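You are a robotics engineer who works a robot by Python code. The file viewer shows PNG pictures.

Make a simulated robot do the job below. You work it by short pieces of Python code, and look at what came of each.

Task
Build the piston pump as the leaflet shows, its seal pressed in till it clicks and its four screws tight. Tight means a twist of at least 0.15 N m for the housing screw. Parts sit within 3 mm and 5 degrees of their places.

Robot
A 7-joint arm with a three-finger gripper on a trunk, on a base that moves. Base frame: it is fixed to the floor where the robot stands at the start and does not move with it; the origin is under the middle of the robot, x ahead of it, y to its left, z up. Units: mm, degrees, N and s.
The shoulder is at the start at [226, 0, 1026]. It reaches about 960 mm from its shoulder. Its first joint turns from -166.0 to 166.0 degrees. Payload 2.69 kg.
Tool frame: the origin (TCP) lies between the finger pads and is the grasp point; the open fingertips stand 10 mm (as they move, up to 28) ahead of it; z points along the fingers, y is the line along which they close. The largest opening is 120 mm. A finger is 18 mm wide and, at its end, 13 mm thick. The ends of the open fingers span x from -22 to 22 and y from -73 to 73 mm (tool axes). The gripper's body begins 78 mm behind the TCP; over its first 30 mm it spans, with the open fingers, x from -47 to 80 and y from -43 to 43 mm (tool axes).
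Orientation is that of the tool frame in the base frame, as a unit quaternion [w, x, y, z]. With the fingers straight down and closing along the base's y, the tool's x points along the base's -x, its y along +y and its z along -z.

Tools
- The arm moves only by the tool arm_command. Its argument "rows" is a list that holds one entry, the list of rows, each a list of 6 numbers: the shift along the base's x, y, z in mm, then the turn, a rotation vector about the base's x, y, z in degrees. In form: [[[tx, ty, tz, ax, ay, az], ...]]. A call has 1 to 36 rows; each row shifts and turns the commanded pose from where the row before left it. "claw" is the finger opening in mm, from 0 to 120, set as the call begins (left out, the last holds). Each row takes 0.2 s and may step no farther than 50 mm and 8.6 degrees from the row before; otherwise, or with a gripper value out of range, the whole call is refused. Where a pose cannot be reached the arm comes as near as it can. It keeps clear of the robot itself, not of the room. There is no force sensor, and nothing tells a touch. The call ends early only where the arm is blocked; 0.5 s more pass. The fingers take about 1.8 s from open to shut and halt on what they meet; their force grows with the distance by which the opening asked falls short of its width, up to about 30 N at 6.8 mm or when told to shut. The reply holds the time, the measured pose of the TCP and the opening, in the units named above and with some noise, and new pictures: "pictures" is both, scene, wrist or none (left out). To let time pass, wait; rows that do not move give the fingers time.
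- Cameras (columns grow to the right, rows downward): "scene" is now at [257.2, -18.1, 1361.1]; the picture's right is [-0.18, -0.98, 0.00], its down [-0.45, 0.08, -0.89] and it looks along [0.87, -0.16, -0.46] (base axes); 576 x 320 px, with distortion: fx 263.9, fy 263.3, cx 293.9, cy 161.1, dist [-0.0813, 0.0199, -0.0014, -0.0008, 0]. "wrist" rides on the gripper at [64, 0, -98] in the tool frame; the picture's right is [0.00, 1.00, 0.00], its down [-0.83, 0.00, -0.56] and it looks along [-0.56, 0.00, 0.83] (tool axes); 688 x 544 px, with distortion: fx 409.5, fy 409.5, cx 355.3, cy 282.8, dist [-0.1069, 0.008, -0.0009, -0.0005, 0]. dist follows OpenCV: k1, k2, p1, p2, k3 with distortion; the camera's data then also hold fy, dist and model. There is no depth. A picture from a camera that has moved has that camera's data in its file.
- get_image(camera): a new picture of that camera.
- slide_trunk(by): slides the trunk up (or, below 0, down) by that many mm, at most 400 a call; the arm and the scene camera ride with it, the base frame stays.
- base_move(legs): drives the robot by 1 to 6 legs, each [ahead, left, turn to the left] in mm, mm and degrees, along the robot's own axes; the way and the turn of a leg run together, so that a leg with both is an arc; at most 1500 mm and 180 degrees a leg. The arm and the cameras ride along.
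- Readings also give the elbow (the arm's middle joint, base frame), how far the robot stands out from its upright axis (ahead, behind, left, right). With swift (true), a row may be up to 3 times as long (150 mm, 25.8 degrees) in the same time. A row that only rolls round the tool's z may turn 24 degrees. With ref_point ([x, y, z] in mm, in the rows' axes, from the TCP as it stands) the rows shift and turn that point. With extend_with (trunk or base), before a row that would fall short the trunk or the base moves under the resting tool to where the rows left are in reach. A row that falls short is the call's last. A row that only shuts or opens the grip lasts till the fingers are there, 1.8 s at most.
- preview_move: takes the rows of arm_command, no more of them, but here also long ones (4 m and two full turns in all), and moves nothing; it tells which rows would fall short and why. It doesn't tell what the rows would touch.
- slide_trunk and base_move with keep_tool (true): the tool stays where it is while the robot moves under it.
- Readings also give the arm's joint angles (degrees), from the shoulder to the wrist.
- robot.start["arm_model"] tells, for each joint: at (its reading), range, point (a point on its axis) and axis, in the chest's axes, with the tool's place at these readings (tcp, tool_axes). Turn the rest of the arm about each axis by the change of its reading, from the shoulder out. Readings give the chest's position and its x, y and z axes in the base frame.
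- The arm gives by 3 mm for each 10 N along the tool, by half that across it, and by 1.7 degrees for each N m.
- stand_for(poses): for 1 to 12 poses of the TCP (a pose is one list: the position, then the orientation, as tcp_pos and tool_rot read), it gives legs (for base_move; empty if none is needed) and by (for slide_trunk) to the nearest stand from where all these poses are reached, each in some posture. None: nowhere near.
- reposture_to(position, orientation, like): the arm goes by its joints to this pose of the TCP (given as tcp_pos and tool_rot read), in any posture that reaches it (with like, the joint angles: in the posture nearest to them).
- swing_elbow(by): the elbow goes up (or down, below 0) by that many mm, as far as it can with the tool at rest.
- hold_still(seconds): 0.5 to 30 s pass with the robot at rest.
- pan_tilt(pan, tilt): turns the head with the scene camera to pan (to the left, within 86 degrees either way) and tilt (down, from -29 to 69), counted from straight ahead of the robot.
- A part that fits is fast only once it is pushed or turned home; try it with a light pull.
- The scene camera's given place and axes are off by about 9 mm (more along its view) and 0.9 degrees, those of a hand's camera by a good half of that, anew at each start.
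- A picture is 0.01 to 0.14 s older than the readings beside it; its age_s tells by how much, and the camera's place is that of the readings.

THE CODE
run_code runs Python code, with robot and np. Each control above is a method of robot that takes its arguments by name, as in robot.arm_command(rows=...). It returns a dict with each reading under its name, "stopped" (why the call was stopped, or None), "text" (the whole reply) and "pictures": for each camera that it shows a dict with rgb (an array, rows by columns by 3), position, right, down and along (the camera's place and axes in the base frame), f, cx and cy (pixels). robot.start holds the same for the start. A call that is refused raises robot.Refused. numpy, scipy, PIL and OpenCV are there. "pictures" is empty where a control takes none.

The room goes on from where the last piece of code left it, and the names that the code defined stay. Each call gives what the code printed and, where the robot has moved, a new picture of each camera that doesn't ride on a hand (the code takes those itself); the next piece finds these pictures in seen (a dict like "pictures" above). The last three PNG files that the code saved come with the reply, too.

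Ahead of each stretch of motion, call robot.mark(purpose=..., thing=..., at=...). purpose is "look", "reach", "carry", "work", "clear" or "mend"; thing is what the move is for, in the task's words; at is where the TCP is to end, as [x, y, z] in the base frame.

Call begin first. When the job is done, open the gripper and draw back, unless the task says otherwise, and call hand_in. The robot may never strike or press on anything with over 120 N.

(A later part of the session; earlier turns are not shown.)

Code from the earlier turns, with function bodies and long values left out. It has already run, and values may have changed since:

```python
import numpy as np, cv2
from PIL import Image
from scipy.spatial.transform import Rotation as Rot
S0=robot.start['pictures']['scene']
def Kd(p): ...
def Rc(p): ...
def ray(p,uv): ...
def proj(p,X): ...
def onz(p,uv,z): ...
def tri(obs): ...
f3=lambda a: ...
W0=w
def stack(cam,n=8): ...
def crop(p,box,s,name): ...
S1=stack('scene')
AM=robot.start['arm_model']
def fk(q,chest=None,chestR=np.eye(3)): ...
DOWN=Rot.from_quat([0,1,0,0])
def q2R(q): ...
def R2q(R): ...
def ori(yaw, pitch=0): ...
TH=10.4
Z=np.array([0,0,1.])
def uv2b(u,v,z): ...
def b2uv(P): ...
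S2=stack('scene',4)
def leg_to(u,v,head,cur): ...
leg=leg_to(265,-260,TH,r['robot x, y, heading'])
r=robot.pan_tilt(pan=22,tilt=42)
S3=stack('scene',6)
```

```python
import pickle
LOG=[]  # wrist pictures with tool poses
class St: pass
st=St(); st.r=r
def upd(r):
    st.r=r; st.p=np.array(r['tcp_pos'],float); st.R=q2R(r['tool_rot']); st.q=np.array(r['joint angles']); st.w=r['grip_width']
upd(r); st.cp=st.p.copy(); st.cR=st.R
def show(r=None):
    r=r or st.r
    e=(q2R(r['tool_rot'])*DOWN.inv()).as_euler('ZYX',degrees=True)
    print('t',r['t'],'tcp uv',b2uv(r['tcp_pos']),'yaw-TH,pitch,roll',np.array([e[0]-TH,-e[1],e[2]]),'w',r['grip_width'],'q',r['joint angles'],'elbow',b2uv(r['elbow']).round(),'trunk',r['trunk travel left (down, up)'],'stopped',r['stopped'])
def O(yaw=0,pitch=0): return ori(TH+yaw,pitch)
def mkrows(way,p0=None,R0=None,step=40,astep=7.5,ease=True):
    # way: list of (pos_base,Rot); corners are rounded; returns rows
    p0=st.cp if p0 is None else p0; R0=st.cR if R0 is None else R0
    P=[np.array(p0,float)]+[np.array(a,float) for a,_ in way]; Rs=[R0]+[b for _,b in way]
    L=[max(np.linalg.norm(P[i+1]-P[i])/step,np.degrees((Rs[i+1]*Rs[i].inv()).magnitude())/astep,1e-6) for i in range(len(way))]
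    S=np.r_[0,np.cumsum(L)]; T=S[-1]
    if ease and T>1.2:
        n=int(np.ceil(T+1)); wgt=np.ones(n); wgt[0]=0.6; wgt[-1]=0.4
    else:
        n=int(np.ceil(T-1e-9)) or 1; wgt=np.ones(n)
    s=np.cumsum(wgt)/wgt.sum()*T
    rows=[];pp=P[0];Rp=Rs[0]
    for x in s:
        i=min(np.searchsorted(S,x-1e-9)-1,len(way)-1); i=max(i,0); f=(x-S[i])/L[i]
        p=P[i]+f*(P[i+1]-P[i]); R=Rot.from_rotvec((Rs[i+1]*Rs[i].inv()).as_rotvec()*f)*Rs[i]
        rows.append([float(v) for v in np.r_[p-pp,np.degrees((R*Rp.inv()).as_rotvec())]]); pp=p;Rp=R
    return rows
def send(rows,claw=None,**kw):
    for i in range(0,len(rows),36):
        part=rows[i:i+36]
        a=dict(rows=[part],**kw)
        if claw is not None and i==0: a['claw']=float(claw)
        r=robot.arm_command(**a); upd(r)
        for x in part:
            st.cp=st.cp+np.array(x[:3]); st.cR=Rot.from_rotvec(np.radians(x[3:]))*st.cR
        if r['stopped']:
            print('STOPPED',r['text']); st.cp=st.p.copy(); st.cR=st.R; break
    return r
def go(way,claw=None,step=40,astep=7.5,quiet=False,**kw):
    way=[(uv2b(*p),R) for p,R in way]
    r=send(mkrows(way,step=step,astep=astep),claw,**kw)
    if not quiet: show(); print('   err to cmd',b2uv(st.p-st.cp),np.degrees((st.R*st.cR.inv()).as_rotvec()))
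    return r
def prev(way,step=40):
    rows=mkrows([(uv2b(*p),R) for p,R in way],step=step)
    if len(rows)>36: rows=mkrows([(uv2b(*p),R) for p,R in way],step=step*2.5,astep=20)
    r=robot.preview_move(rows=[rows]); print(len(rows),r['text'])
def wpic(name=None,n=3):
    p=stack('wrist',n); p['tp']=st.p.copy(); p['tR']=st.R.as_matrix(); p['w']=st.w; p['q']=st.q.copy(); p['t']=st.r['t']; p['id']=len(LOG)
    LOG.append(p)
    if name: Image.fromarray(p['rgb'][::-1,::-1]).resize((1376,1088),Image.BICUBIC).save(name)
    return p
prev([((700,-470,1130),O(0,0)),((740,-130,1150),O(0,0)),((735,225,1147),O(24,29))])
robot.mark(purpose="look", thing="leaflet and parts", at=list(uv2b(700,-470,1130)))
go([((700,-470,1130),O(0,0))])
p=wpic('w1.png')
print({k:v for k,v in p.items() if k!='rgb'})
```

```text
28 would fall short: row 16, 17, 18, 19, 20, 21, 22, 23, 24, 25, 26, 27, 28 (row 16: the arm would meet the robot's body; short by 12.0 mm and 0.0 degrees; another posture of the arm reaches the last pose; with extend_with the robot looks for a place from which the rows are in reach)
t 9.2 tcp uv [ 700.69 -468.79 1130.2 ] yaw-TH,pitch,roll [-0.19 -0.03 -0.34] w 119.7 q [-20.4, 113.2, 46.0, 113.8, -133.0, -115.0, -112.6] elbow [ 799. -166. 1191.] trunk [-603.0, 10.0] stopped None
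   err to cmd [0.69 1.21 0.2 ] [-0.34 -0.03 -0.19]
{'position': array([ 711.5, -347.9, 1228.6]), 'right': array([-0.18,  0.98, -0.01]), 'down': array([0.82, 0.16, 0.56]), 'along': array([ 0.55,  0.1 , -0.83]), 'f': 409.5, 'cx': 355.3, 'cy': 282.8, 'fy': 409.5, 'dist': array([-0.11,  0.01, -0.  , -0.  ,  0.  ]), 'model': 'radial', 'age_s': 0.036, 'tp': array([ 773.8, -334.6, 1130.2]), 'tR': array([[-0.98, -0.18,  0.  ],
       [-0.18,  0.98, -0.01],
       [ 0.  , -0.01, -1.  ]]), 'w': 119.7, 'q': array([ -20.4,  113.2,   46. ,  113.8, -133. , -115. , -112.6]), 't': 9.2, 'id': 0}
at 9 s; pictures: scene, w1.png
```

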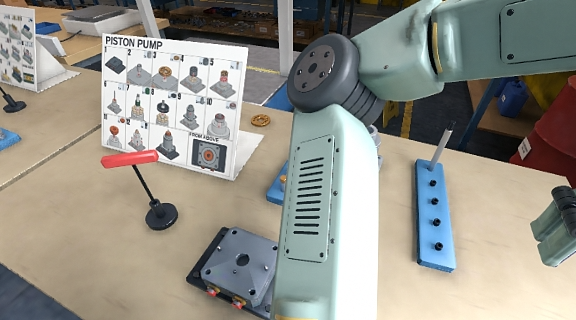

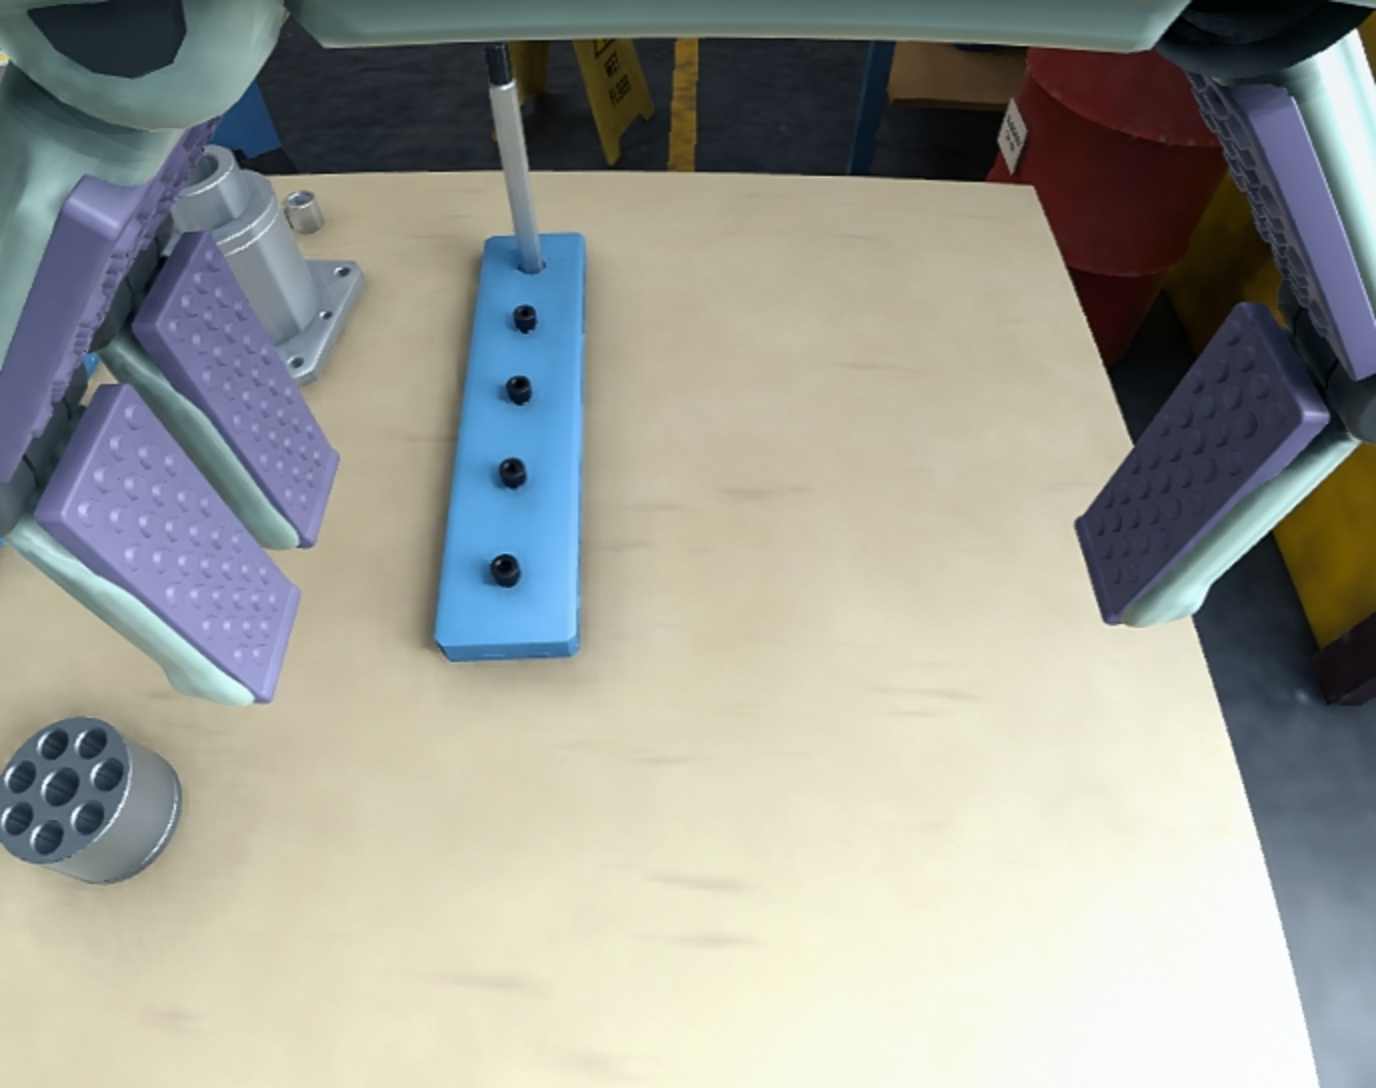

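```python
from scipy.optimize import least_squares
RNG=np.array(AM['range'])
def chest():
    r=st.r; A=np.array(r['chest axes']).T; Uu,_,Vt=np.linalg.svd(A); return np.array(r['chest position']),Uu@Vt
def ik(puv,R,q0,q3=None,dz=0,ch=None):
    c,cR=chest() if ch is None else ch; c=c+dz*Z; P=uv2b(*puv); Rm=R.as_matrix()
    def f(q):
        t,T,_=fk(q,c,cR)
        e=np.r_[t-P,200*Rot.from_matrix(T@Rm.T).as_rotvec()]
        return np.r_[e,(q[2]-q3)*1.0 if q3 is not None else 0,0.001*(q-q0)]
    q0=np.clip(np.array(q0,float),RNG[:,0]+.01,RNG[:,1]-.01)
    s=least_squares(f,q0,bounds=(RNG[:,0],RNG[:,1]))
    t,T,pts=fk(s.x,c,cR)
    return s.x,np.linalg.norm(s.fun[:6]),b2uv(pts[3])
print(b2uv(fk(st.q,*chest())[0]), b2uv(fk(st.q,*chest())[2][1]))
for name,P,R in [('leaf',(735,225,1147),O(24,29)),('pump',(710,-59,890),O(0,0)),('pumphi',(710,-59,1080),O(0,0)),('bush',(1200,-200,870),O(0,0))]:
    for q3 in (-130,-110,-90,-70,-50,-30):
        q,e,el=ik(P,R,[0,110,q3,80,100,-100,60],q3)
        print(name,q.round(),round(e,1),el.round())
W1=LOG[0]
def ff(a): return np.array([687,543])-((np.array(a,float)+0.5)/2-0.5)   # flipped 2x view -> raw px
for n,a,z in [('bush',(308,222),848),('shaft foot',(533,266),868),('screw',(505,567),880),('block',(62,787),893)]:
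    print(n,b2uv(onz(W1,ff(a),z)))
for n,a in [('block',[(S3,f3((1016,802))),(S0,f3((850,682))),(W1,ff((62,787)))]),('screw near',[(S3,f3((1318,736))),(S0,f3((966,581))),(W1,ff((505,566)))]),('shaft top',[(S3,f3((1356,370))),(S0,f3((873,390)))]),
  ('leafTR',[(S3,f3((744,141))),(S0,f3((419,362))),(S1,f3((939,144)))]),('leafBR',[(S3,f3((699,541))),(S0,f3((491,695))),(S1,f3((918,466)))]),('leafTL',[(S3,f3((308,100))),(S1,f3((517,133)))]),
  ('T',[(S3,f3((390,475))),(S0,f3((265,680))),(S1,f3((776,392)))]),('p7',[(S3,f3((967,338))),(S0,f3((606,481))),(S1,f3((1062,303)))]),('p1',[(S3,f3((851,534))),(S0,f3((630,611))),(S1,f3((1059,435)))]),('basehole',[(S3,f3((728,779))),(S0,f3((668,775))),(S1,f3((1061,592)))])]:
    X,e=tri(a);print(n,b2uv(X),e)
print('valve',b2uv(onz(S3,f3((782,358)),853)),'foot',b2uv(onz(S3,f3((793,406)),848)))
```

```text
[ 702.2  -469.17 1130.42] [ 490.41 -257.08 1026.59]
leaf [ -19.  124.  -74.   87.   95. -106.   84.] 11.3 [ 755. -127. 1236.]
leaf [ -18.  124.  -73.   88.   95. -106.   85.] 7.3 [ 757. -131. 1236.]
leaf [ -18.  124.  -72.   89.   95. -105.   85.] 3.5 [ 758. -135. 1237.]
leaf [ -18.  122.  -70.   89.   93. -107.   85.] 0.0 [ 765. -133. 1227.]
leaf [ -21.  114.  -62.   90.   84. -115.   85.] 3.9 [ 781. -111. 1186.]
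leaf [ -20.  112.  -61.   91.   83. -115.   85.] 9.4 [ 785. -113. 1179.]
pump [ 34. 124. -84. 138. 120. -70. 101.] 12.4 [ 757. -391. 1231.]
pump [ 35. 124. -83. 139. 119. -70. 101.] 7.4 [ 754. -396. 1232.]
pump [ 36. 124. -81. 140. 119. -70. 102.] 2.4 [ 751. -400. 1232.]
pump [  27.   89.  -70.  140.  105. -103.  115.] 0.0 [ 827. -389. 1034.]
pump [  22.   78.  -64.  140.  102. -115.  118.] 3.1 [ 831. -362.  965.]
pump [  23.   77.  -64.  141.  102. -115.  118.] 7.1 [ 830. -363.  963.]
pumphi [ 35. 124. -58. 119. 138. -98.  97.] 17.5 [ 743. -398. 1243.]
pumphi [ 36. 124. -57. 120. 138. -98.  97.] 12.9 [ 741. -402. 1244.]
pumphi [ 37. 124. -56. 120. 138. -98.  97.] 8.3 [ 738. -406. 1244.]
pumphi [ 38. 124. -55. 121. 138. -97.  97.] 3.7 [ 735. -410. 1245.]
pumphi [  27.  111.  -50.  122.  131. -109.  109.] 0.0 [ 795. -382. 1177.]
pumphi [  22.  104.  -46.  122.  128. -115.  115.] 4.0 [ 818. -360. 1139.]
bush [   6.  105. -130.   27.  132.  -87.   15.] 0.0 [ 844. -267. 1100.]
bush [   9.  101. -110.   27.  113.  -91.   17.] 0.0 [ 847. -276. 1085.]
bush [ 10.  97. -90.  27.  93. -96.  18.] 0.0 [ 849. -279. 1067.]
bush [   9.   92.  -70.   27.   73. -101.   18.] 0.0 [ 851. -276. 1049.]
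bush [   6.   88.  -50.   27.   52. -105.   15.] 0.0 [ 852. -267. 1034.]
bush [   3.   84.  -30.   27.   32. -108.   12.] 0.0 [ 852. -254. 1022.]
bush [1168.08 -195.7   848.  ]
shaft foot [1085.74 -382.53  868.  ]
screw [ 841.96 -393.46  880.  ]
block [ 722.1  -213.19  893.  ]
block [ 724.14 -216.89  910.84] [array([2.5, 0.2]), array([1.5, 3.3]), array([7.9, 8.5])]
screw near [ 848.09 -386.44  889.44] [array([2.7, 0.1]), array([2. , 3.2]), array([7.9, 9.9])]
shaft top [1032.08 -348.44 1047.9 ] [array([-0.9, -1.4]), array([0.8, 0.6])]
leafTR [1006.12   92.49 1145.45] [array([ 0. , -0.7]), array([-1.1, -0.2]), array([0.8, 0.9])]
leafBR [850.79  78.11 887.88] [array([-0.2, -1.1]), array([-1. ,  0.2]), array([1.2, 0.9])]
leafTL [ 969.41  508.82 1148.9 ] [array([-0.2, -0.6]), array([0.2, 0.5])]
T [ 701.31  160.28 1050.61] [array([-0.3, -1.2]), array([-0.6,  0.3]), array([0.7, 0.8])]
p7 [1146.28  -44.84  934.63] [array([-0.1, -1. ]), array([-0.7,  0.2]), array([0.8, 0.8])]
p1 [861.59 -49.84 936.68] [array([-0.3, -1.5]), array([-0.9,  1.1]), array([1.5, 0.4])]
basehole [671.29 -58.6  924.36] [array([-0.7, -2.3]), array([-0.7,  0.8]), array([1.8, 1. ])]
valve [1152.09  165.88  853.  ] foot [1082.49  116.68  848.  ]
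at 9 s; pictures: none, as the robot has not moved
```

```python
prev([((850,-250,1140),O(10,12)),((850,-50,1140),O(25,22)),((760,190,1150),O(28,29))])
prev([((850,-250,1140),O(10,12)),((850,-50,1140),O(25,22)),((780,100,1150),O(40,29))])
prev([((860,-200,1130),O(10,15))])
for P,R in [((760,190,1150),O(28,29)),((780,100,1150),O(40,29))]:
    for q3 in (50,70,90):
        q,e,el=ik(P,R,[-70,110,q3,80,-100,-100,-60],q3); print(q.round(),round(e,1),el.round())
```

```text
20 every row is in reach
17 every row is in reach
9 every row is in reach
[-112.  103.   50.   95.  -99. -100.  -18.] 0.0 [ 386.   74. 1128.]
[-126.  124.   68.   95. -123.  -77.   -9.] 0.4 [ 346.   -2. 1239.]
[-125.  124.   69.   94. -123.  -77.   -8.] 4.0 [ 348.   -1. 1239.]
[-113.  110.   50.  108. -103.  -98.  -44.] 0.0 [ 385.   58. 1168.]
[-124.  124.   58.  108. -116.  -81.  -38.] 2.2 [ 351.   -3. 1243.]
[-124.  124.   59.  107. -116.  -82.  -38.] 5.7 [ 354.   -2. 1243.]
at 9 s; pictures: scene
```

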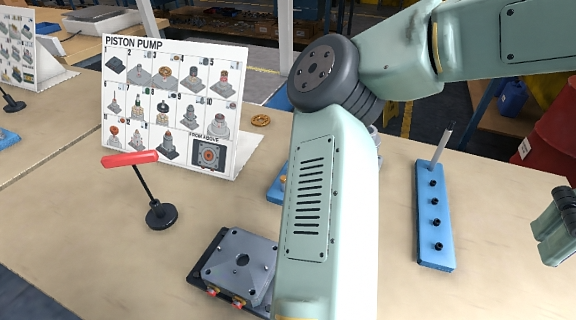

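```python
robot.mark(purpose="look", thing="leaflet and parts", at=list(uv2b(745,200,1150)))
go([((840,-200,1135),O(8,6))])
p=wpic('w2.png')
go([((840,-40,1145),O(22,20)),((745,200,1150),O(25,27))])
p=wpic('w3.png',6)
```

```text
t 11.5 tcp uv [ 840.04 -198.1  1134.7 ] yaw-TH,pitch,roll [ 7.7   5.92 -0.01] w 119.7 q [-72.2, 113.9, 49.5, 108.8, -124.0, -112.6, -60.1] elbow [ 612.   42. 1192.] trunk [-603.0, 10.0] stopped None
   err to cmd [ 0.04  1.9  -0.3 ] [-0.04  0.07 -0.31]
t 14.2 tcp uv [ 745.85  203.3  1148.8 ] yaw-TH,pitch,roll [24.94 27.08 -0.01] w 119.7 q [-112.9, 103.7, 51.3, 91.1, -101.9, -100.5, -11.1] elbow [ 376.   70. 1133.] trunk [-603.0, 10.0] stopped None
   err to cmd [ 0.85  3.3  -1.2 ] [ 0.04 -0.07 -0.06]
at 14 s; pictures: scene, w2.png, w3.png
```

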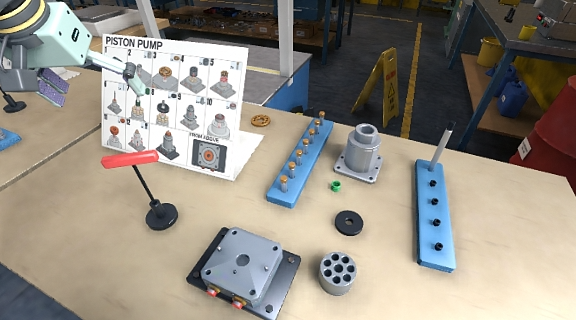

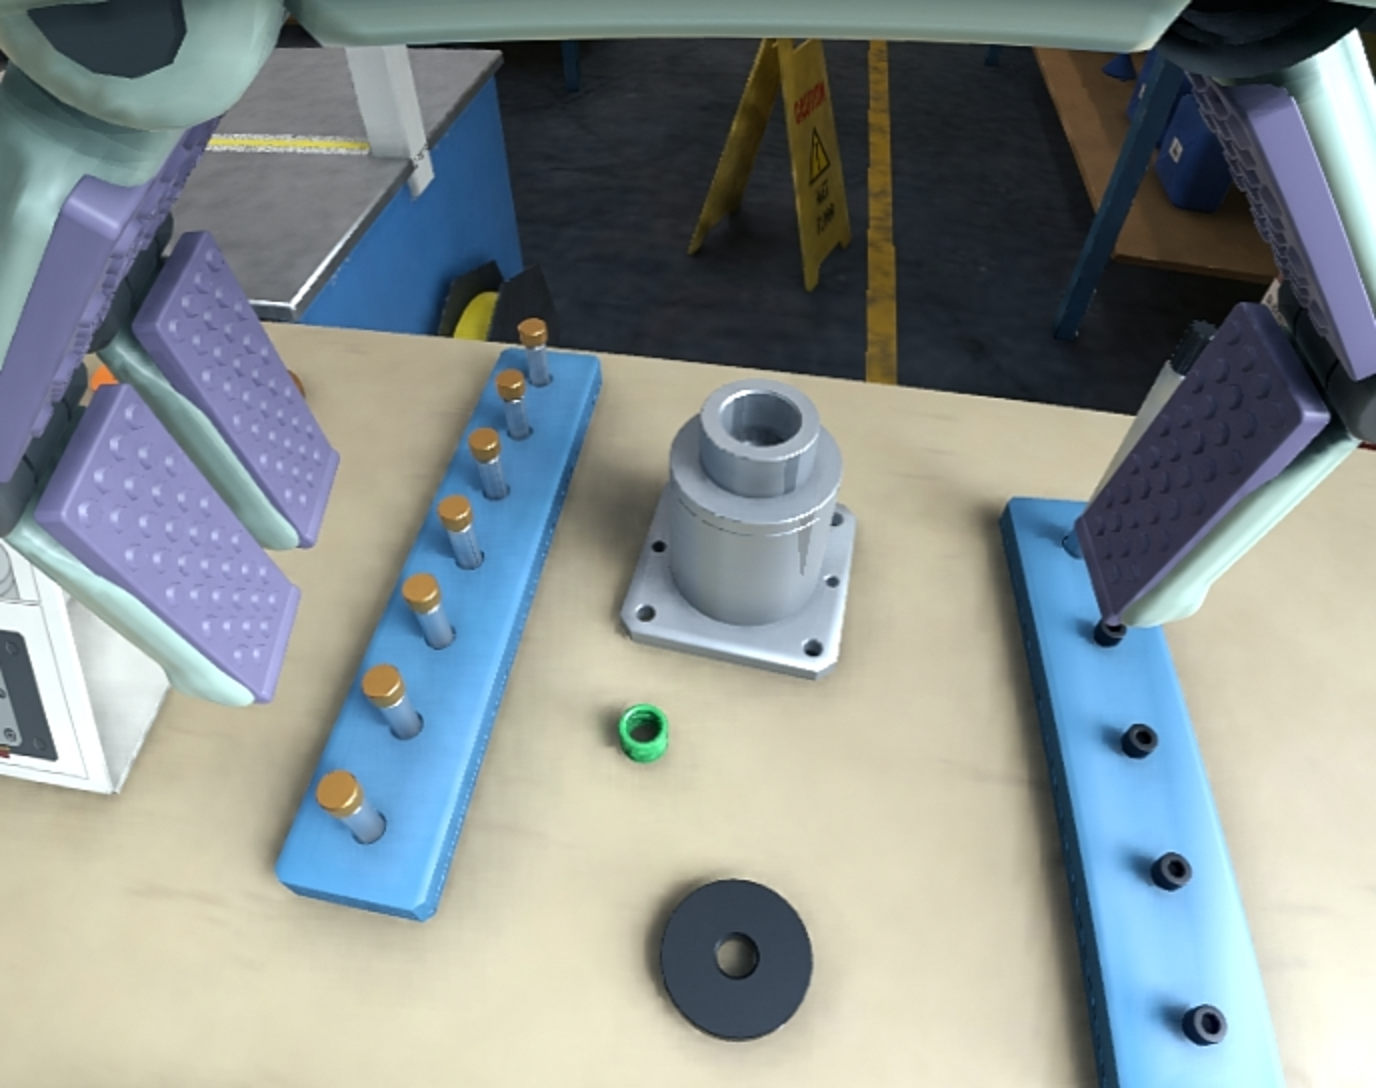

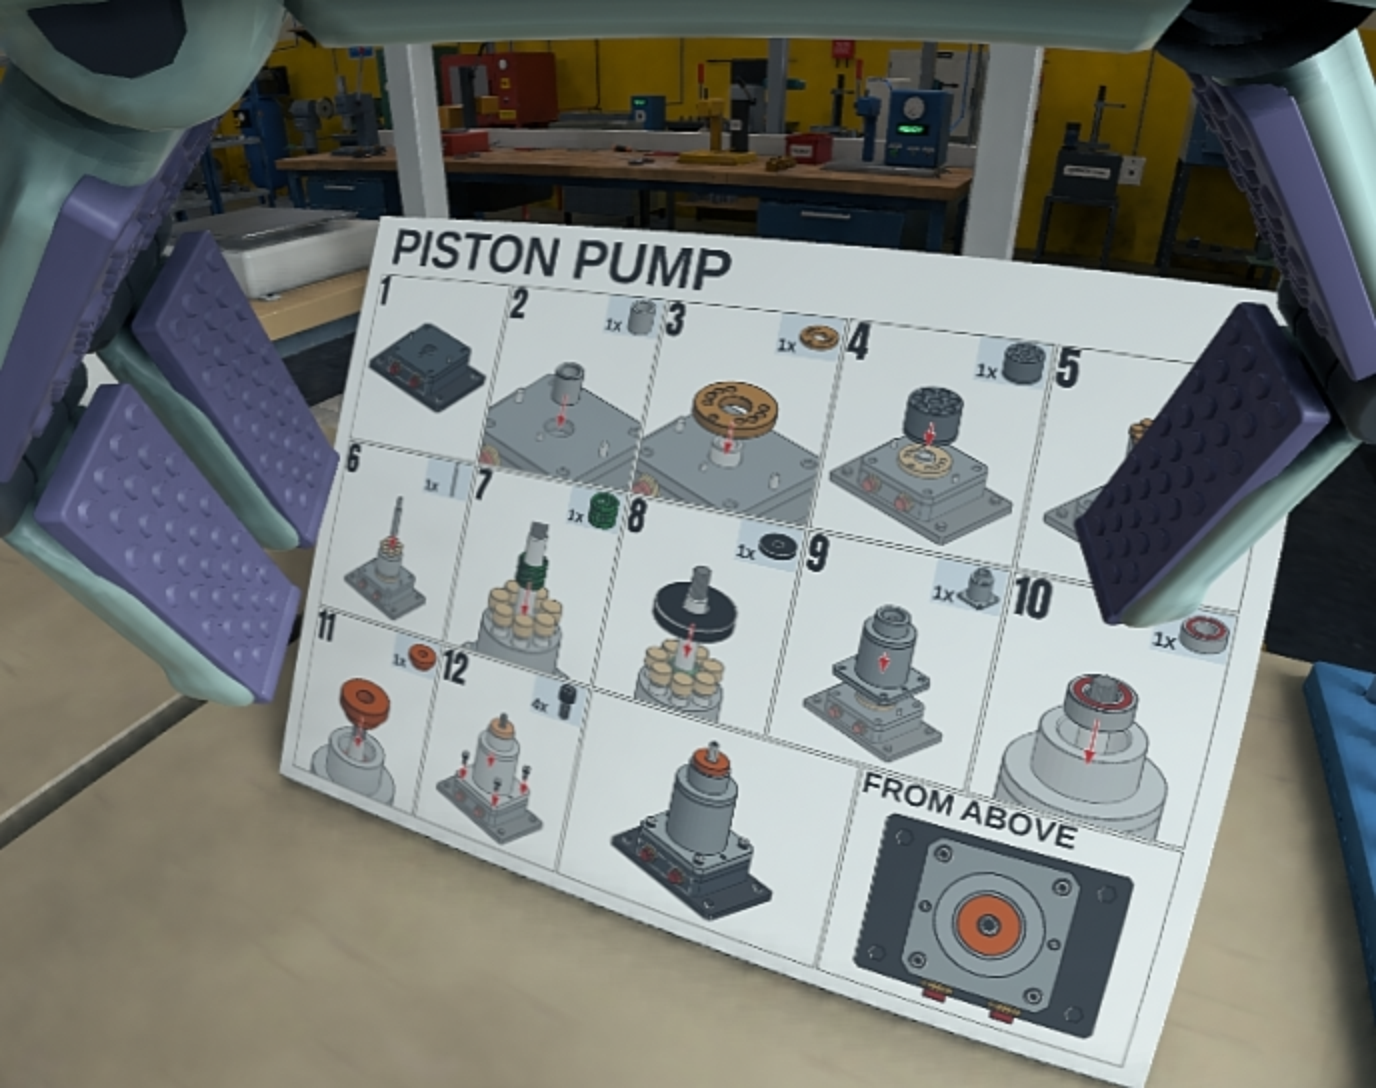

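```python
W3=LOG[2];W2=LOG[1]
def fcrop(p,box,s,name):  # box in the flipped 2x view
    im=p['rgb'][::-1,::-1]; x0,y0,x1,y1=[int(v/2) for v in box]
    Image.fromarray(im[y0:y1,x0:x1]).resize(((x1-x0)*s,(y1-y0)*s),Image.LANCZOS).save(name)
fcrop(W3,(470,280,1060,560),6,'a.png')
fcrop(W3,(280,470,960,870),5,'b.png')
fcrop(W3,(780,540,1250,1060),5,'c.png')
```

```text
at 14 s; pictures: a.png, b.png, c.png
```

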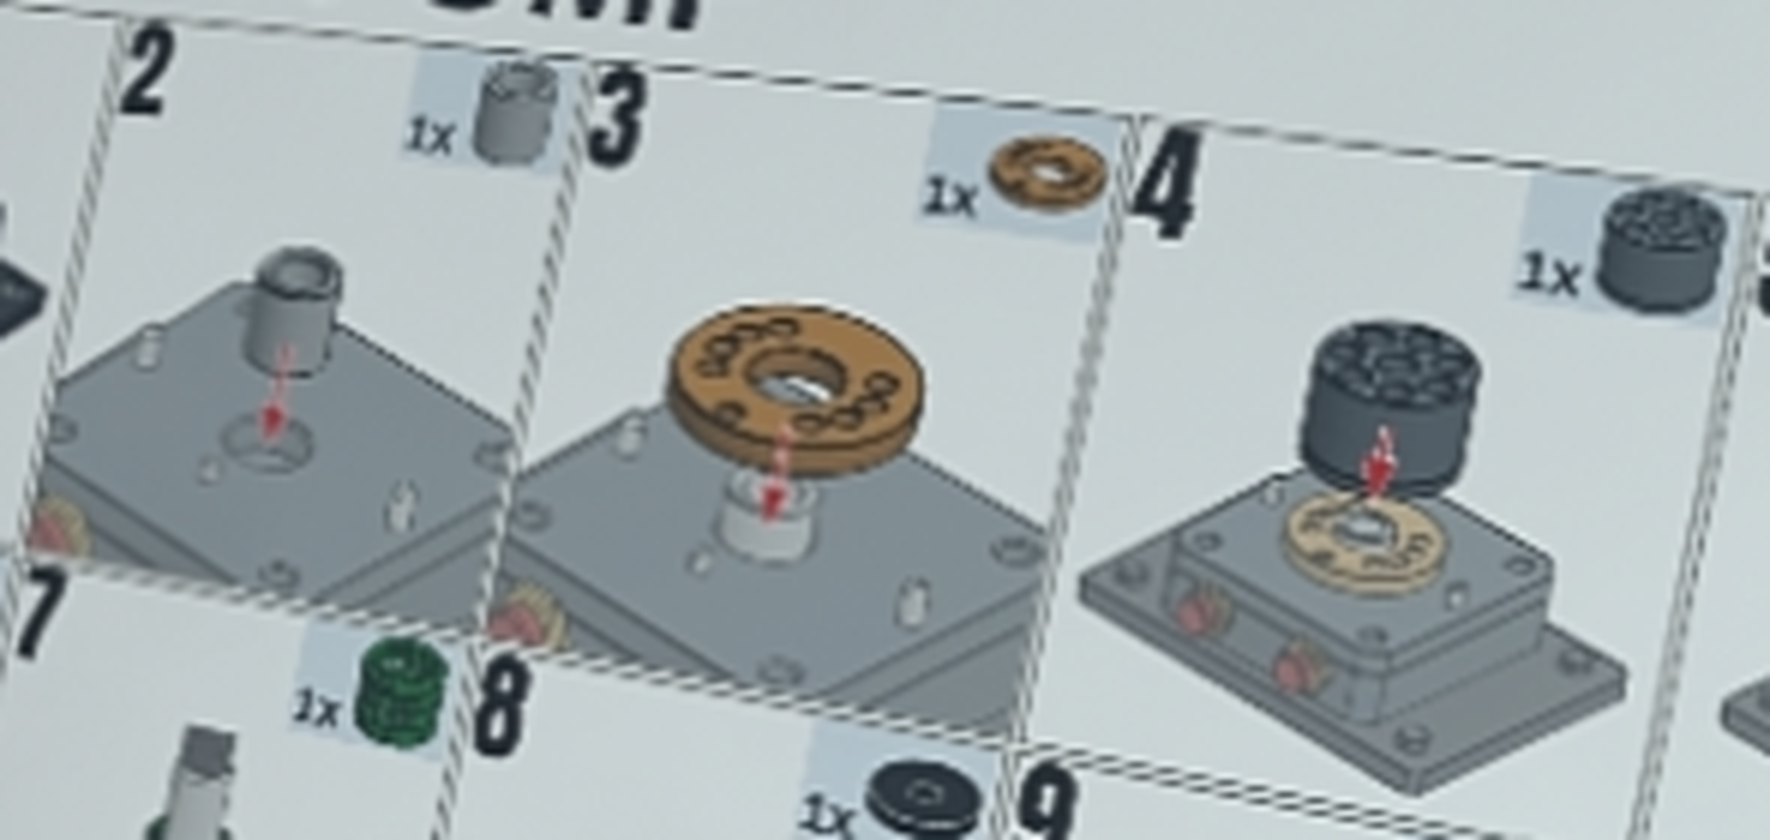

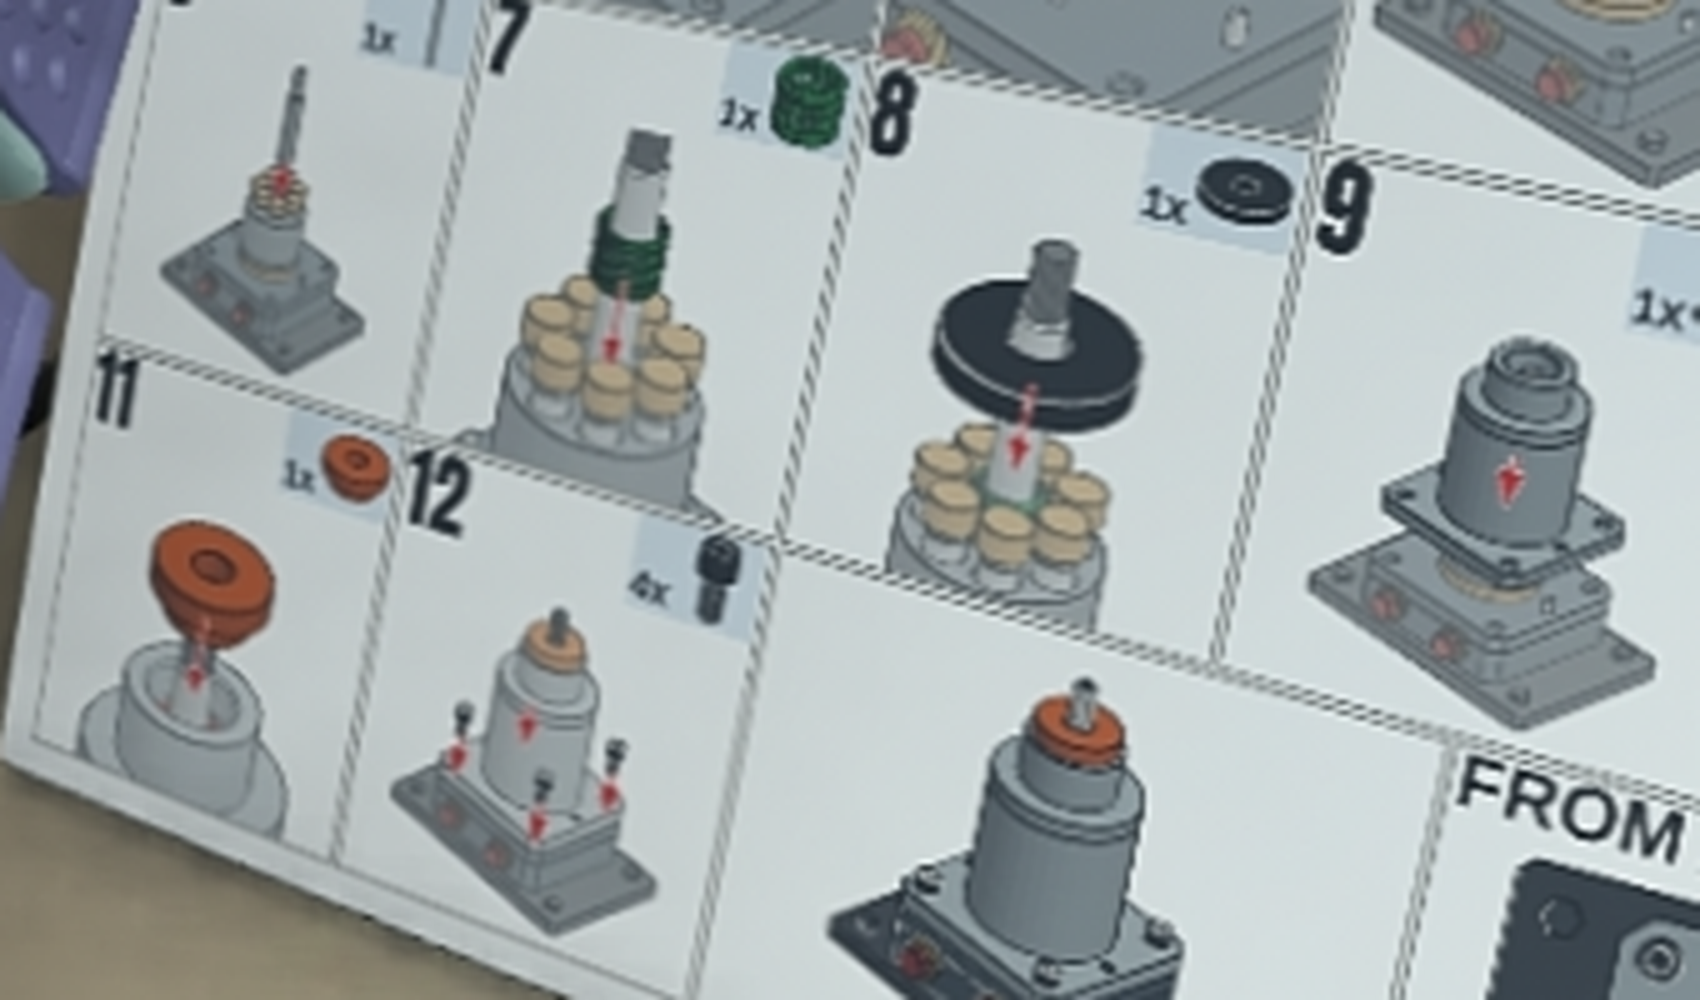

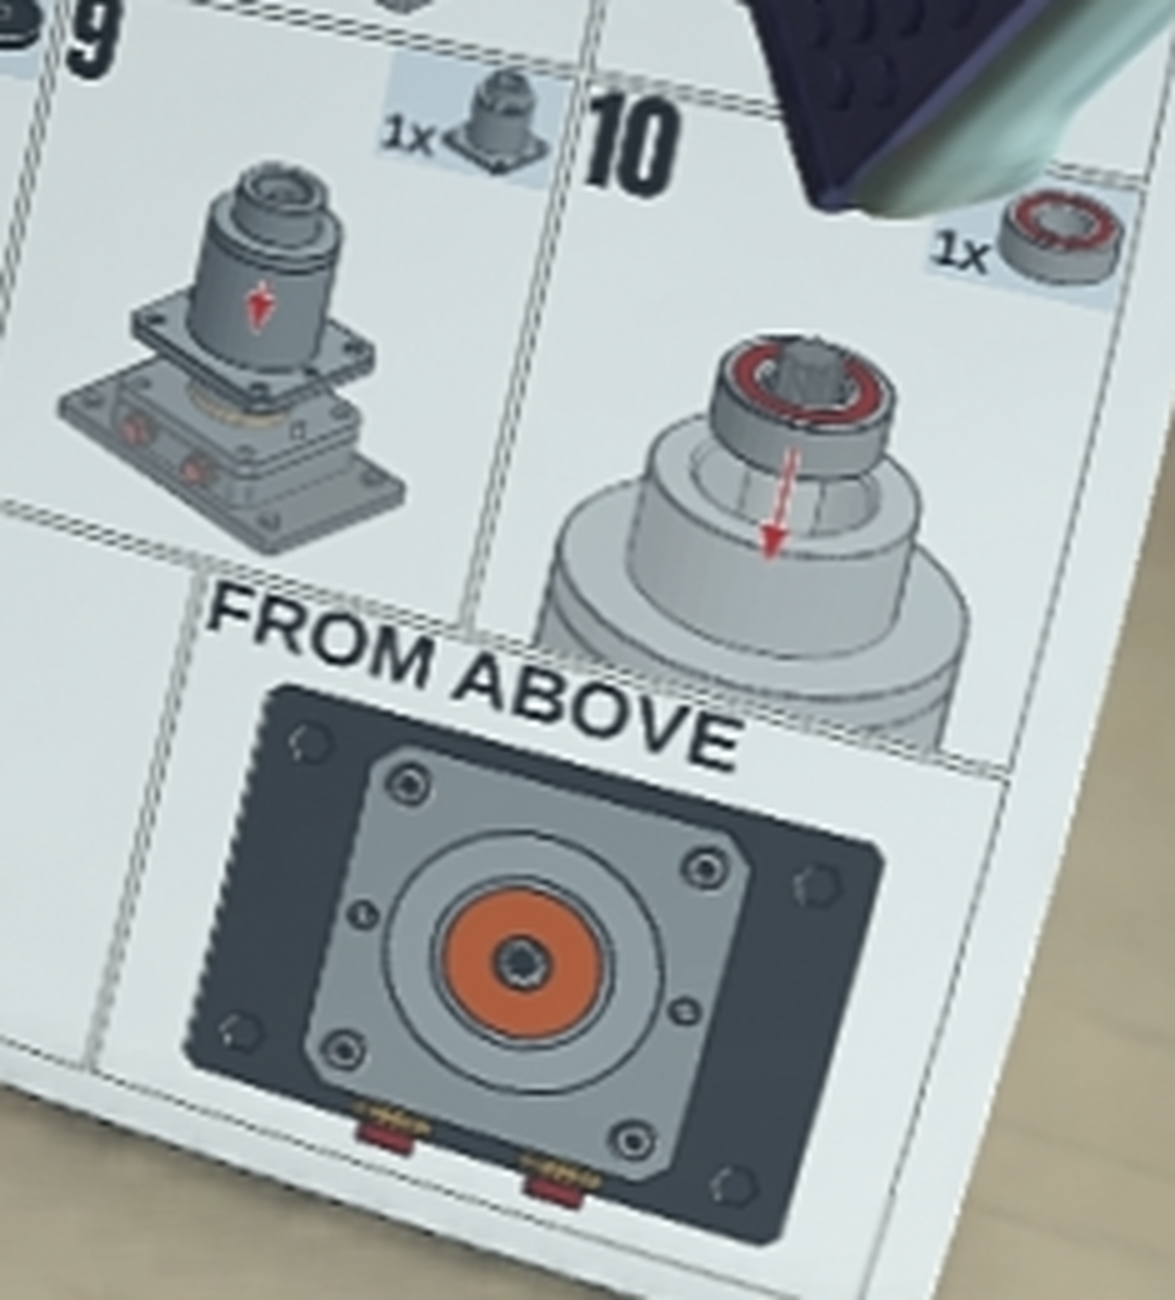

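```python
# nominal wrist mount from the data
for p in LOG:
    print(p['tR'].T@(p['position']-p['tp']), np.degrees(Rot.from_matrix(p['tR'].T@Rc(p)).as_rotvec()))
OBS=[] # (picture, name, raw uv, sigma)
def addw(p,d,sig=0.6):
    for k,a in d.items(): OBS.append((p,k,ff(a),sig))
def adds(p,d,sig=0.6):
    for k,a in d.items(): OBS.append((p,k,f3(a),sig))
for p,b in ((S0,0),(S1,0),(S2,0),(S3,1)): p['cam']='s';p['base']=b
addw(W1,dict(sc4=(525,316),sc3=(518,387),sc2=(512,469),sc1=(505,566),hh_fr=(342,271),hh_r=(326,315),hh_nr=(297,363),blk=(62,787),htop=(205,168)))
addw(W2,dict(sc4=(1109,631),sc3=(1139,738),sc2=(1172,869),sc1=(1207,1024),hh_r=(833,581),hh_nr=(813,647),hh_nl=(646,612),hh_l=(659,546),p7=(532,327),p6=(510,379),p5=(484,439),p4=(455,508),p3=(421,587),p2=(383,682),p1=(339,789),sw=(737,955),spr=(644,722),htop=(760,413),lBR=(117,792)))
addw(W3,dict(lTL=(381,216),lBL=(280,773),lBR=(1143,1090)))
adds(S3,dict(p7=(967,337),p6=(951,363),p5=(935,391),p4=(917,422),p3=(897,455),p2=(875,491),p1=(851,534),sc4=(1299,546),sc3=(1305,601),sc2=(1311,663),sc1=(1318,736),sw=(1047,664),spr=(1009,550),htop=(1100,385),hh_nl=(1014,500),hh_nr=(1111,533),blk=(1016,802),lTL=(308,100),lTR=(744,141),lBR=(699,541),lBL=(304,436),bh=(728,779),b_fl=(703,696),b_fr=(825,744),b_nl=(623,815),b_nr=(757,875),T=(390,475)))
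adds(S0,dict(bh=(668,775),blk=(850,682),sw=(803,631),spr=(732,587),htop=(736,459),lTR=(419,362),lBR=(491,695),sc1=(966,580),sc2=(940,553),sc3=(915,529),sc4=(893,508),p1=(630,610),p7=(606,480),b_fl=(605,749),b_fr=(714,722),b_nl=(615,836),b_nr=(735,803),T=(265,680)))
adds(S1,dict(bh=(1061,592),blk=(1262,575),sw=(1221,509),spr=(1157,442),htop=(1204,315),lTR=(939,144),lBR=(918,466),lTL=(517,133),lBL=(513,433),sc1=(1423,520),sc2=(1398,481),sc3=(1376,446),sc4=(1356,415),p1=(1059,433),p7=(1062,301),b_fl=(1010,547),b_fr=(1115,562),b_nl=(1000,624),b_nr=(1118,641),T=(776,392)))
adds(S2,dict(bh=(1072,73),blk=(1297,67),b_fl=(1020,22),b_fr=(1137,43),b_nl=(1004,106),b_nr=(1129,129),sc1=(1493,18)))
CAL=dict(w=np.zeros(6),s=np.zeros(6),b=np.zeros(3))
def corr(p,cal=None):
    cal=cal or CAL
    e=cal['s'] if p.get('cam')=='s' else cal['w']
    R=Rc(p); pos=p['position']+R@e[:3]; R=R@Rot.from_rotvec(np.radians(e[3:])).as_matrix()
    if p.get('base',1)==0:
        Rb=Rot.from_euler('z',cal['b'][2],degrees=True).as_matrix(); pos=Rb@pos+np.r_[cal['b'][:2],0]; R=Rb@R
    q=dict(p); q['position']=pos; q['right'],q['down'],q['along']=R.T; return q
def ba(OBS,verbose=True):
    names=sorted({o[1] for o in OBS if sum(x[1]==o[1] for x in OBS)>1}); ob=[o for o in OBS if o[1] in names]
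    X0=np.array([tri([(corr(o[0]),o[2]) for o in ob if o[1]==n])[0] for n in names])
    pics={id(o[0]):o[0] for o in ob}; grp={k:[o for o in ob if id(o[0])==k] for k in pics}
    def f(x):
        cal=dict(w=x[:6],s=x[6:12],b=x[12:15]); X=x[15:].reshape(-1,3); res=[]
        for k,g in grp.items():
            uv=proj(corr(pics[k],cal),X[[names.index(o[1]) for o in g]])
            res.append(((uv-np.array([o[2] for o in g]))/np.array([o[3] for o in g])[:,None]).ravel())
        res.append(x[:15]/np.array([3,3,4,.4,.4,.4,5,5,8,.6,.6,.6,5,5,.5]))
        return np.concatenate(res)
    s=least_squares(f,np.r_[CAL['w'],CAL['s'],CAL['b'],X0.ravel()],loss='soft_l1')
    x=s.x; cov=np.linalg.inv(s.jac.T@s.jac); sd=np.sqrt(np.diag(cov))
    CAL.update(w=x[:6],s=x[6:12],b=x[12:15]); X=dict(zip(names,x[15:].reshape(-1,3)))
    if verbose:
        print(CAL,sd[:15]); print('rms',np.sqrt(np.mean(s.fun[:-15]**2)))
        for i,n in enumerate(names): print(n,b2uv(X[n]).round(1),sd[15+3*i:18+3*i].round(1))
    return X
PT=ba(OBS)
print('orange',b2uv(onz(corr(W2),ff((103,378)),880)))
```

```text
[ 63.72  -2.63 -98.35] [-26.52 -26.35  86.83]
[ 63.87  -2.07 -97.41] [-26.49 -26.35  86.8 ]
[ 65.35  -0.69 -99.45] [-26.48 -26.38  86.98]
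{'w': array([ 4.14, -0.25, -0.03,  0.22,  0.8 , -0.11]), 's': array([ 2.34,  3.53, -3.1 , -0.3 ,  1.29,  0.9 ]), 'b': array([ 0.84, -1.24,  0.04])} [2.07 1.91 1.6  0.2  0.25 0.1  1.89 2.27 1.09 0.15 0.14 0.08 1.27 1.99 0.12]
rms 0.40303179768852676
T [ 706.   148.3 1045.9] [2.6 2.5 2.6]
b_fl [710.8 -31.1 919.9] [2.5 1.7 2.9]
b_fr [ 708.5 -112.8  919.7] [2.5 1.5 2.9]
b_nl [628.3 -29.2 920.7] [2.1 1.7 2.9]
b_nr [ 626.9 -110.8  919.9] [2.  1.5 2.9]
bh [668.8 -71.1 919.7] [2.3 1.6 2.9]
blk [ 712.  -224.7  920.5] [2.1 1.5 2.1]
hh_nl [ 981.9 -161.4  888.4] [4.3 2.2 5.8]
hh_nr [ 974.2 -242.9  887. ] [2.7 1.7 2.7]
hh_r [1012.9 -251.4  889. ] [2.8 1.7 2.7]
htop [1030.6 -206.5  982.2] [3.2 1.8 2.5]
lBL [830.9 478.3 885.7] [3.2 4.5 4.4]
lBR [853.4  60.9 881.5] [2.4 1.3 2. ]
lTL [ 982.5  488.4 1143. ] [4.8 6.3 2.1]
lTR [1002.1   69.1 1143. ] [4.9 3.  2.4]
p1 [857.6 -67.7 934.7] [2.2 1.6 2.3]
p2 [902.6 -69.  936.1] [2.7 2.5 4.1]
p3 [951.1 -67.9 933.4] [3.4 2.9 4.6]
p4 [997.4 -68.6 933. ] [4.4 3.5 5.5]
p5 [1042.4  -69.6  934.6] [5.9 4.2 6.3]
p6 [1089.4  -69.9  934.2] [8.1 5.2 7.5]
p7 [1133.7  -70.9  935.9] [4.4 2.6 3.4]
sc1 [ 824.3 -390.   906.2] [2.  1.6 1.8]
sc2 [ 880.6 -386.7  905.6] [2.1 1.7 1.9]
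sc3 [ 936.5 -383.3  905.2] [2.3 1.8 2. ]
sc4 [ 992.  -380.2  904.3] [2.6 1.8 2.2]
spr [ 922.5 -170.6  891.9] [2.5 1.5 2.7]
sw [ 834.4 -220.9  885. ] [2.1 1.4 2.4]
orange [1117.94  242.42  880.  ]
at 14 s; pictures: none, as the robot has not moved
```

```python
for i in range(3):
    r=robot.get_image(camera='wrist'); p=r['pictures']['wrist']; print(p['position'].tolist(),p['along'].tolist(),p['age_s'],list(r.keys()))
r=robot.hold_still(seconds=0.5); print(r['tcp_pos'],r['tool_rot'],r['joint angles'],r['robot x, y, heading'],r['chest position'],r['t'])
print(st.r['tcp_pos'],st.r['tool_rot'],st.r['joint angles'],st.r['robot x, y, heading'],st.r['chest position'])
p=robot.get_image(camera='wrist')['pictures']['wrist']; print(p['position'].tolist(),p['along'].tolist())
for p in LOG:
    t,T,_=fk(p['q'],*chest()); print(T.T@(p['position']-t),T.T@(p['tp']-t))
```

```text
[612.9, 274.2, 1207.6] [0.7112, 0.5067, -0.4873] 0.016 ['stopped', 'text', 'taken', 'pictures']
[612.9, 274.2, 1207.6] [0.7112, 0.5067, -0.4873] 0.016 ['stopped', 'text', 'taken', 'pictures']
[612.9, 274.2, 1207.6] [0.7112, 0.5067, -0.4873] 0.016 ['stopped', 'text', 'taken', 'pictures']
[697.0, 334.1, 1149.2] [0.223, -0.295, 0.926, 0.073] [-113.0, 103.8, 51.3, 91.4, -101.7, -100.4, -11.3] [304.7, -204.4, 11.0] [428.4, -182.7, 1026.5] 14.7
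[696.9, 334.6, 1148.8] [0.223, -0.295, 0.926, 0.071] [-112.9, 103.7, 51.3, 91.1, -101.9, -100.5, -11.1] [304.8, -204.4, 11.0] [428.4, -182.6, 1026.5]
[614.4, 273.2, 1208.5] [0.7103, 0.5096, -0.4855]
[ 63.18  -2.46 -98.23] [-0.5  -0.3   0.16]
[ 63.03  -2.71 -97.21] [-0.88 -0.59  0.16]
[ 64.37  -1.37 -98.31] [-0.85 -0.4   1.22]
at 15 s; pictures: scene
```

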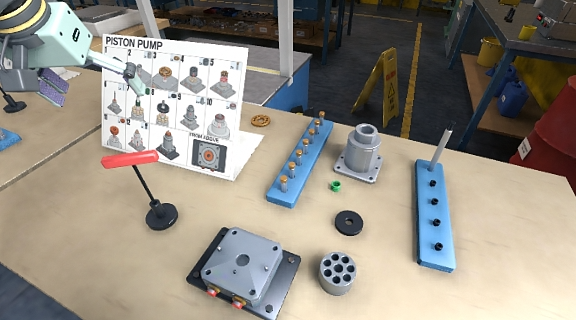

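```python
def shift(a,b,box=(200,60,520,420)):
    x0,y0,x1,y1=box
    A=cv2.cvtColor(a,cv2.COLOR_RGB2GRAY)[y0:y1,x0:x1].astype(np.float32);B=cv2.cvtColor(b,cv2.COLOR_RGB2GRAY)[y0:y1,x0:x1].astype(np.float32)
    M=np.eye(2,3,dtype=np.float32); cv2.findTransformECC(A,B,M,cv2.MOTION_TRANSLATION,(3,50,1e-6),None,3); return M[:,2]
print(shift(W3['rgb'],p['rgb']), np.std(W3['rgb'].astype(float)-p['rgb']))
a=robot.get_image(camera='wrist')['pictures']['wrist'];print(np.std(a['rgb'].astype(float)-p['rgb']))
for i in range(3):
    r=robot.hold_still(seconds=0.5); upd(r); a=robot.get_image(camera='wrist')['pictures']['wrist']
    print(r['tcp_pos'],r['tool_rot'],r['joint angles'],a['position'].tolist(),a['along'].tolist(),shift(W3['rgb'],a['rgb']))
```

```text
[0. 0.] 0.0
14.737191322008375
[697.0, 334.2, 1149.1] [0.223, -0.295, 0.926, 0.073] [-113.0, 103.8, 51.3, 91.4, -101.7, -100.4, -11.3] [614.4, 273.2, 1208.5] [0.7102, 0.5095, -0.4857] [-0.8  -0.57]
[697.0, 334.1, 1149.1] [0.223, -0.295, 0.926, 0.073] [-113.0, 103.8, 51.3, 91.4, -101.7, -100.4, -11.3] [614.4, 273.2, 1208.5] [0.7103, 0.5094, -0.4857] [-0.71 -0.58]
[697.0, 334.1, 1149.1] [0.223, -0.295, 0.926, 0.073] [-113.0, 103.8, 51.3, 91.4, -101.7, -100.4, -11.3] [614.4, 273.2, 1208.5] [0.7103, 0.5094, -0.4857] [-0.7  -0.56]
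at 16 s; pictures: scene
```

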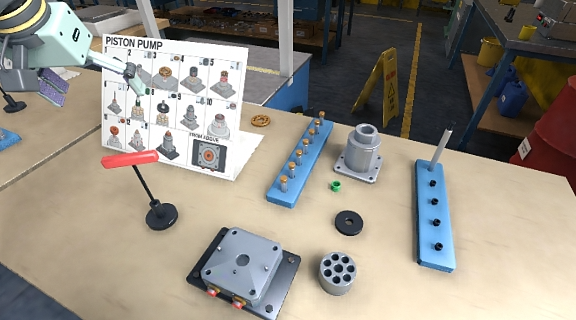

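```python
print(st.R.as_matrix().T@(a['position']-st.p))
print('bush',b2uv(onz(corr(W1),ff((308,222)),875)))
ZERO=[0.]*6
def go(way,claw=None,step=40,astep=7.5,quiet=False,settle=0,**kw):
    way=[(uv2b(*p),R) for p,R in way]
    r=send(mkrows(way,step=step,astep=astep)+[ZERO]*settle,claw,**kw)
    if not quiet: show(); print('   err to cmd',b2uv(st.p-st.cp),np.degrees((st.R*st.cR.inv()).as_rotvec()))
    return r
way=[((830,-30,1150),O(42,20)),((1065,-70,1115),O(74,14))]
prev(way)
robot.mark(purpose="look", thing="bearing and seal behind the leaflet", at=list(uv2b(*way[-1][0])))
go(way,settle=2)
p=W4=wpic('w4.png'); print(p['tR'].T@(p['position']-p['tp']))
```

```text
[ 64.2   -1.59 -99.68]
bush [1127.25 -202.28  875.  ]
14 every row is in reach
t 19.5 tcp uv [1065.53  -70.2  1115.2 ] yaw-TH,pitch,roll [74.03 13.9   0.11] w 119.7 q [-47.2, 116.9, 78.2, 60.2, -93.9, -112.8, -87.7] elbow [ 731.  -46. 1196.] trunk [-603.0, 10.0] stopped None
   err to cmd [ 0.53 -0.2   0.2 ] [-0.09  0.11  0.06]
[ 63.23  -0.17 -98.58]
at 20 s; pictures: scene, w4.png
```

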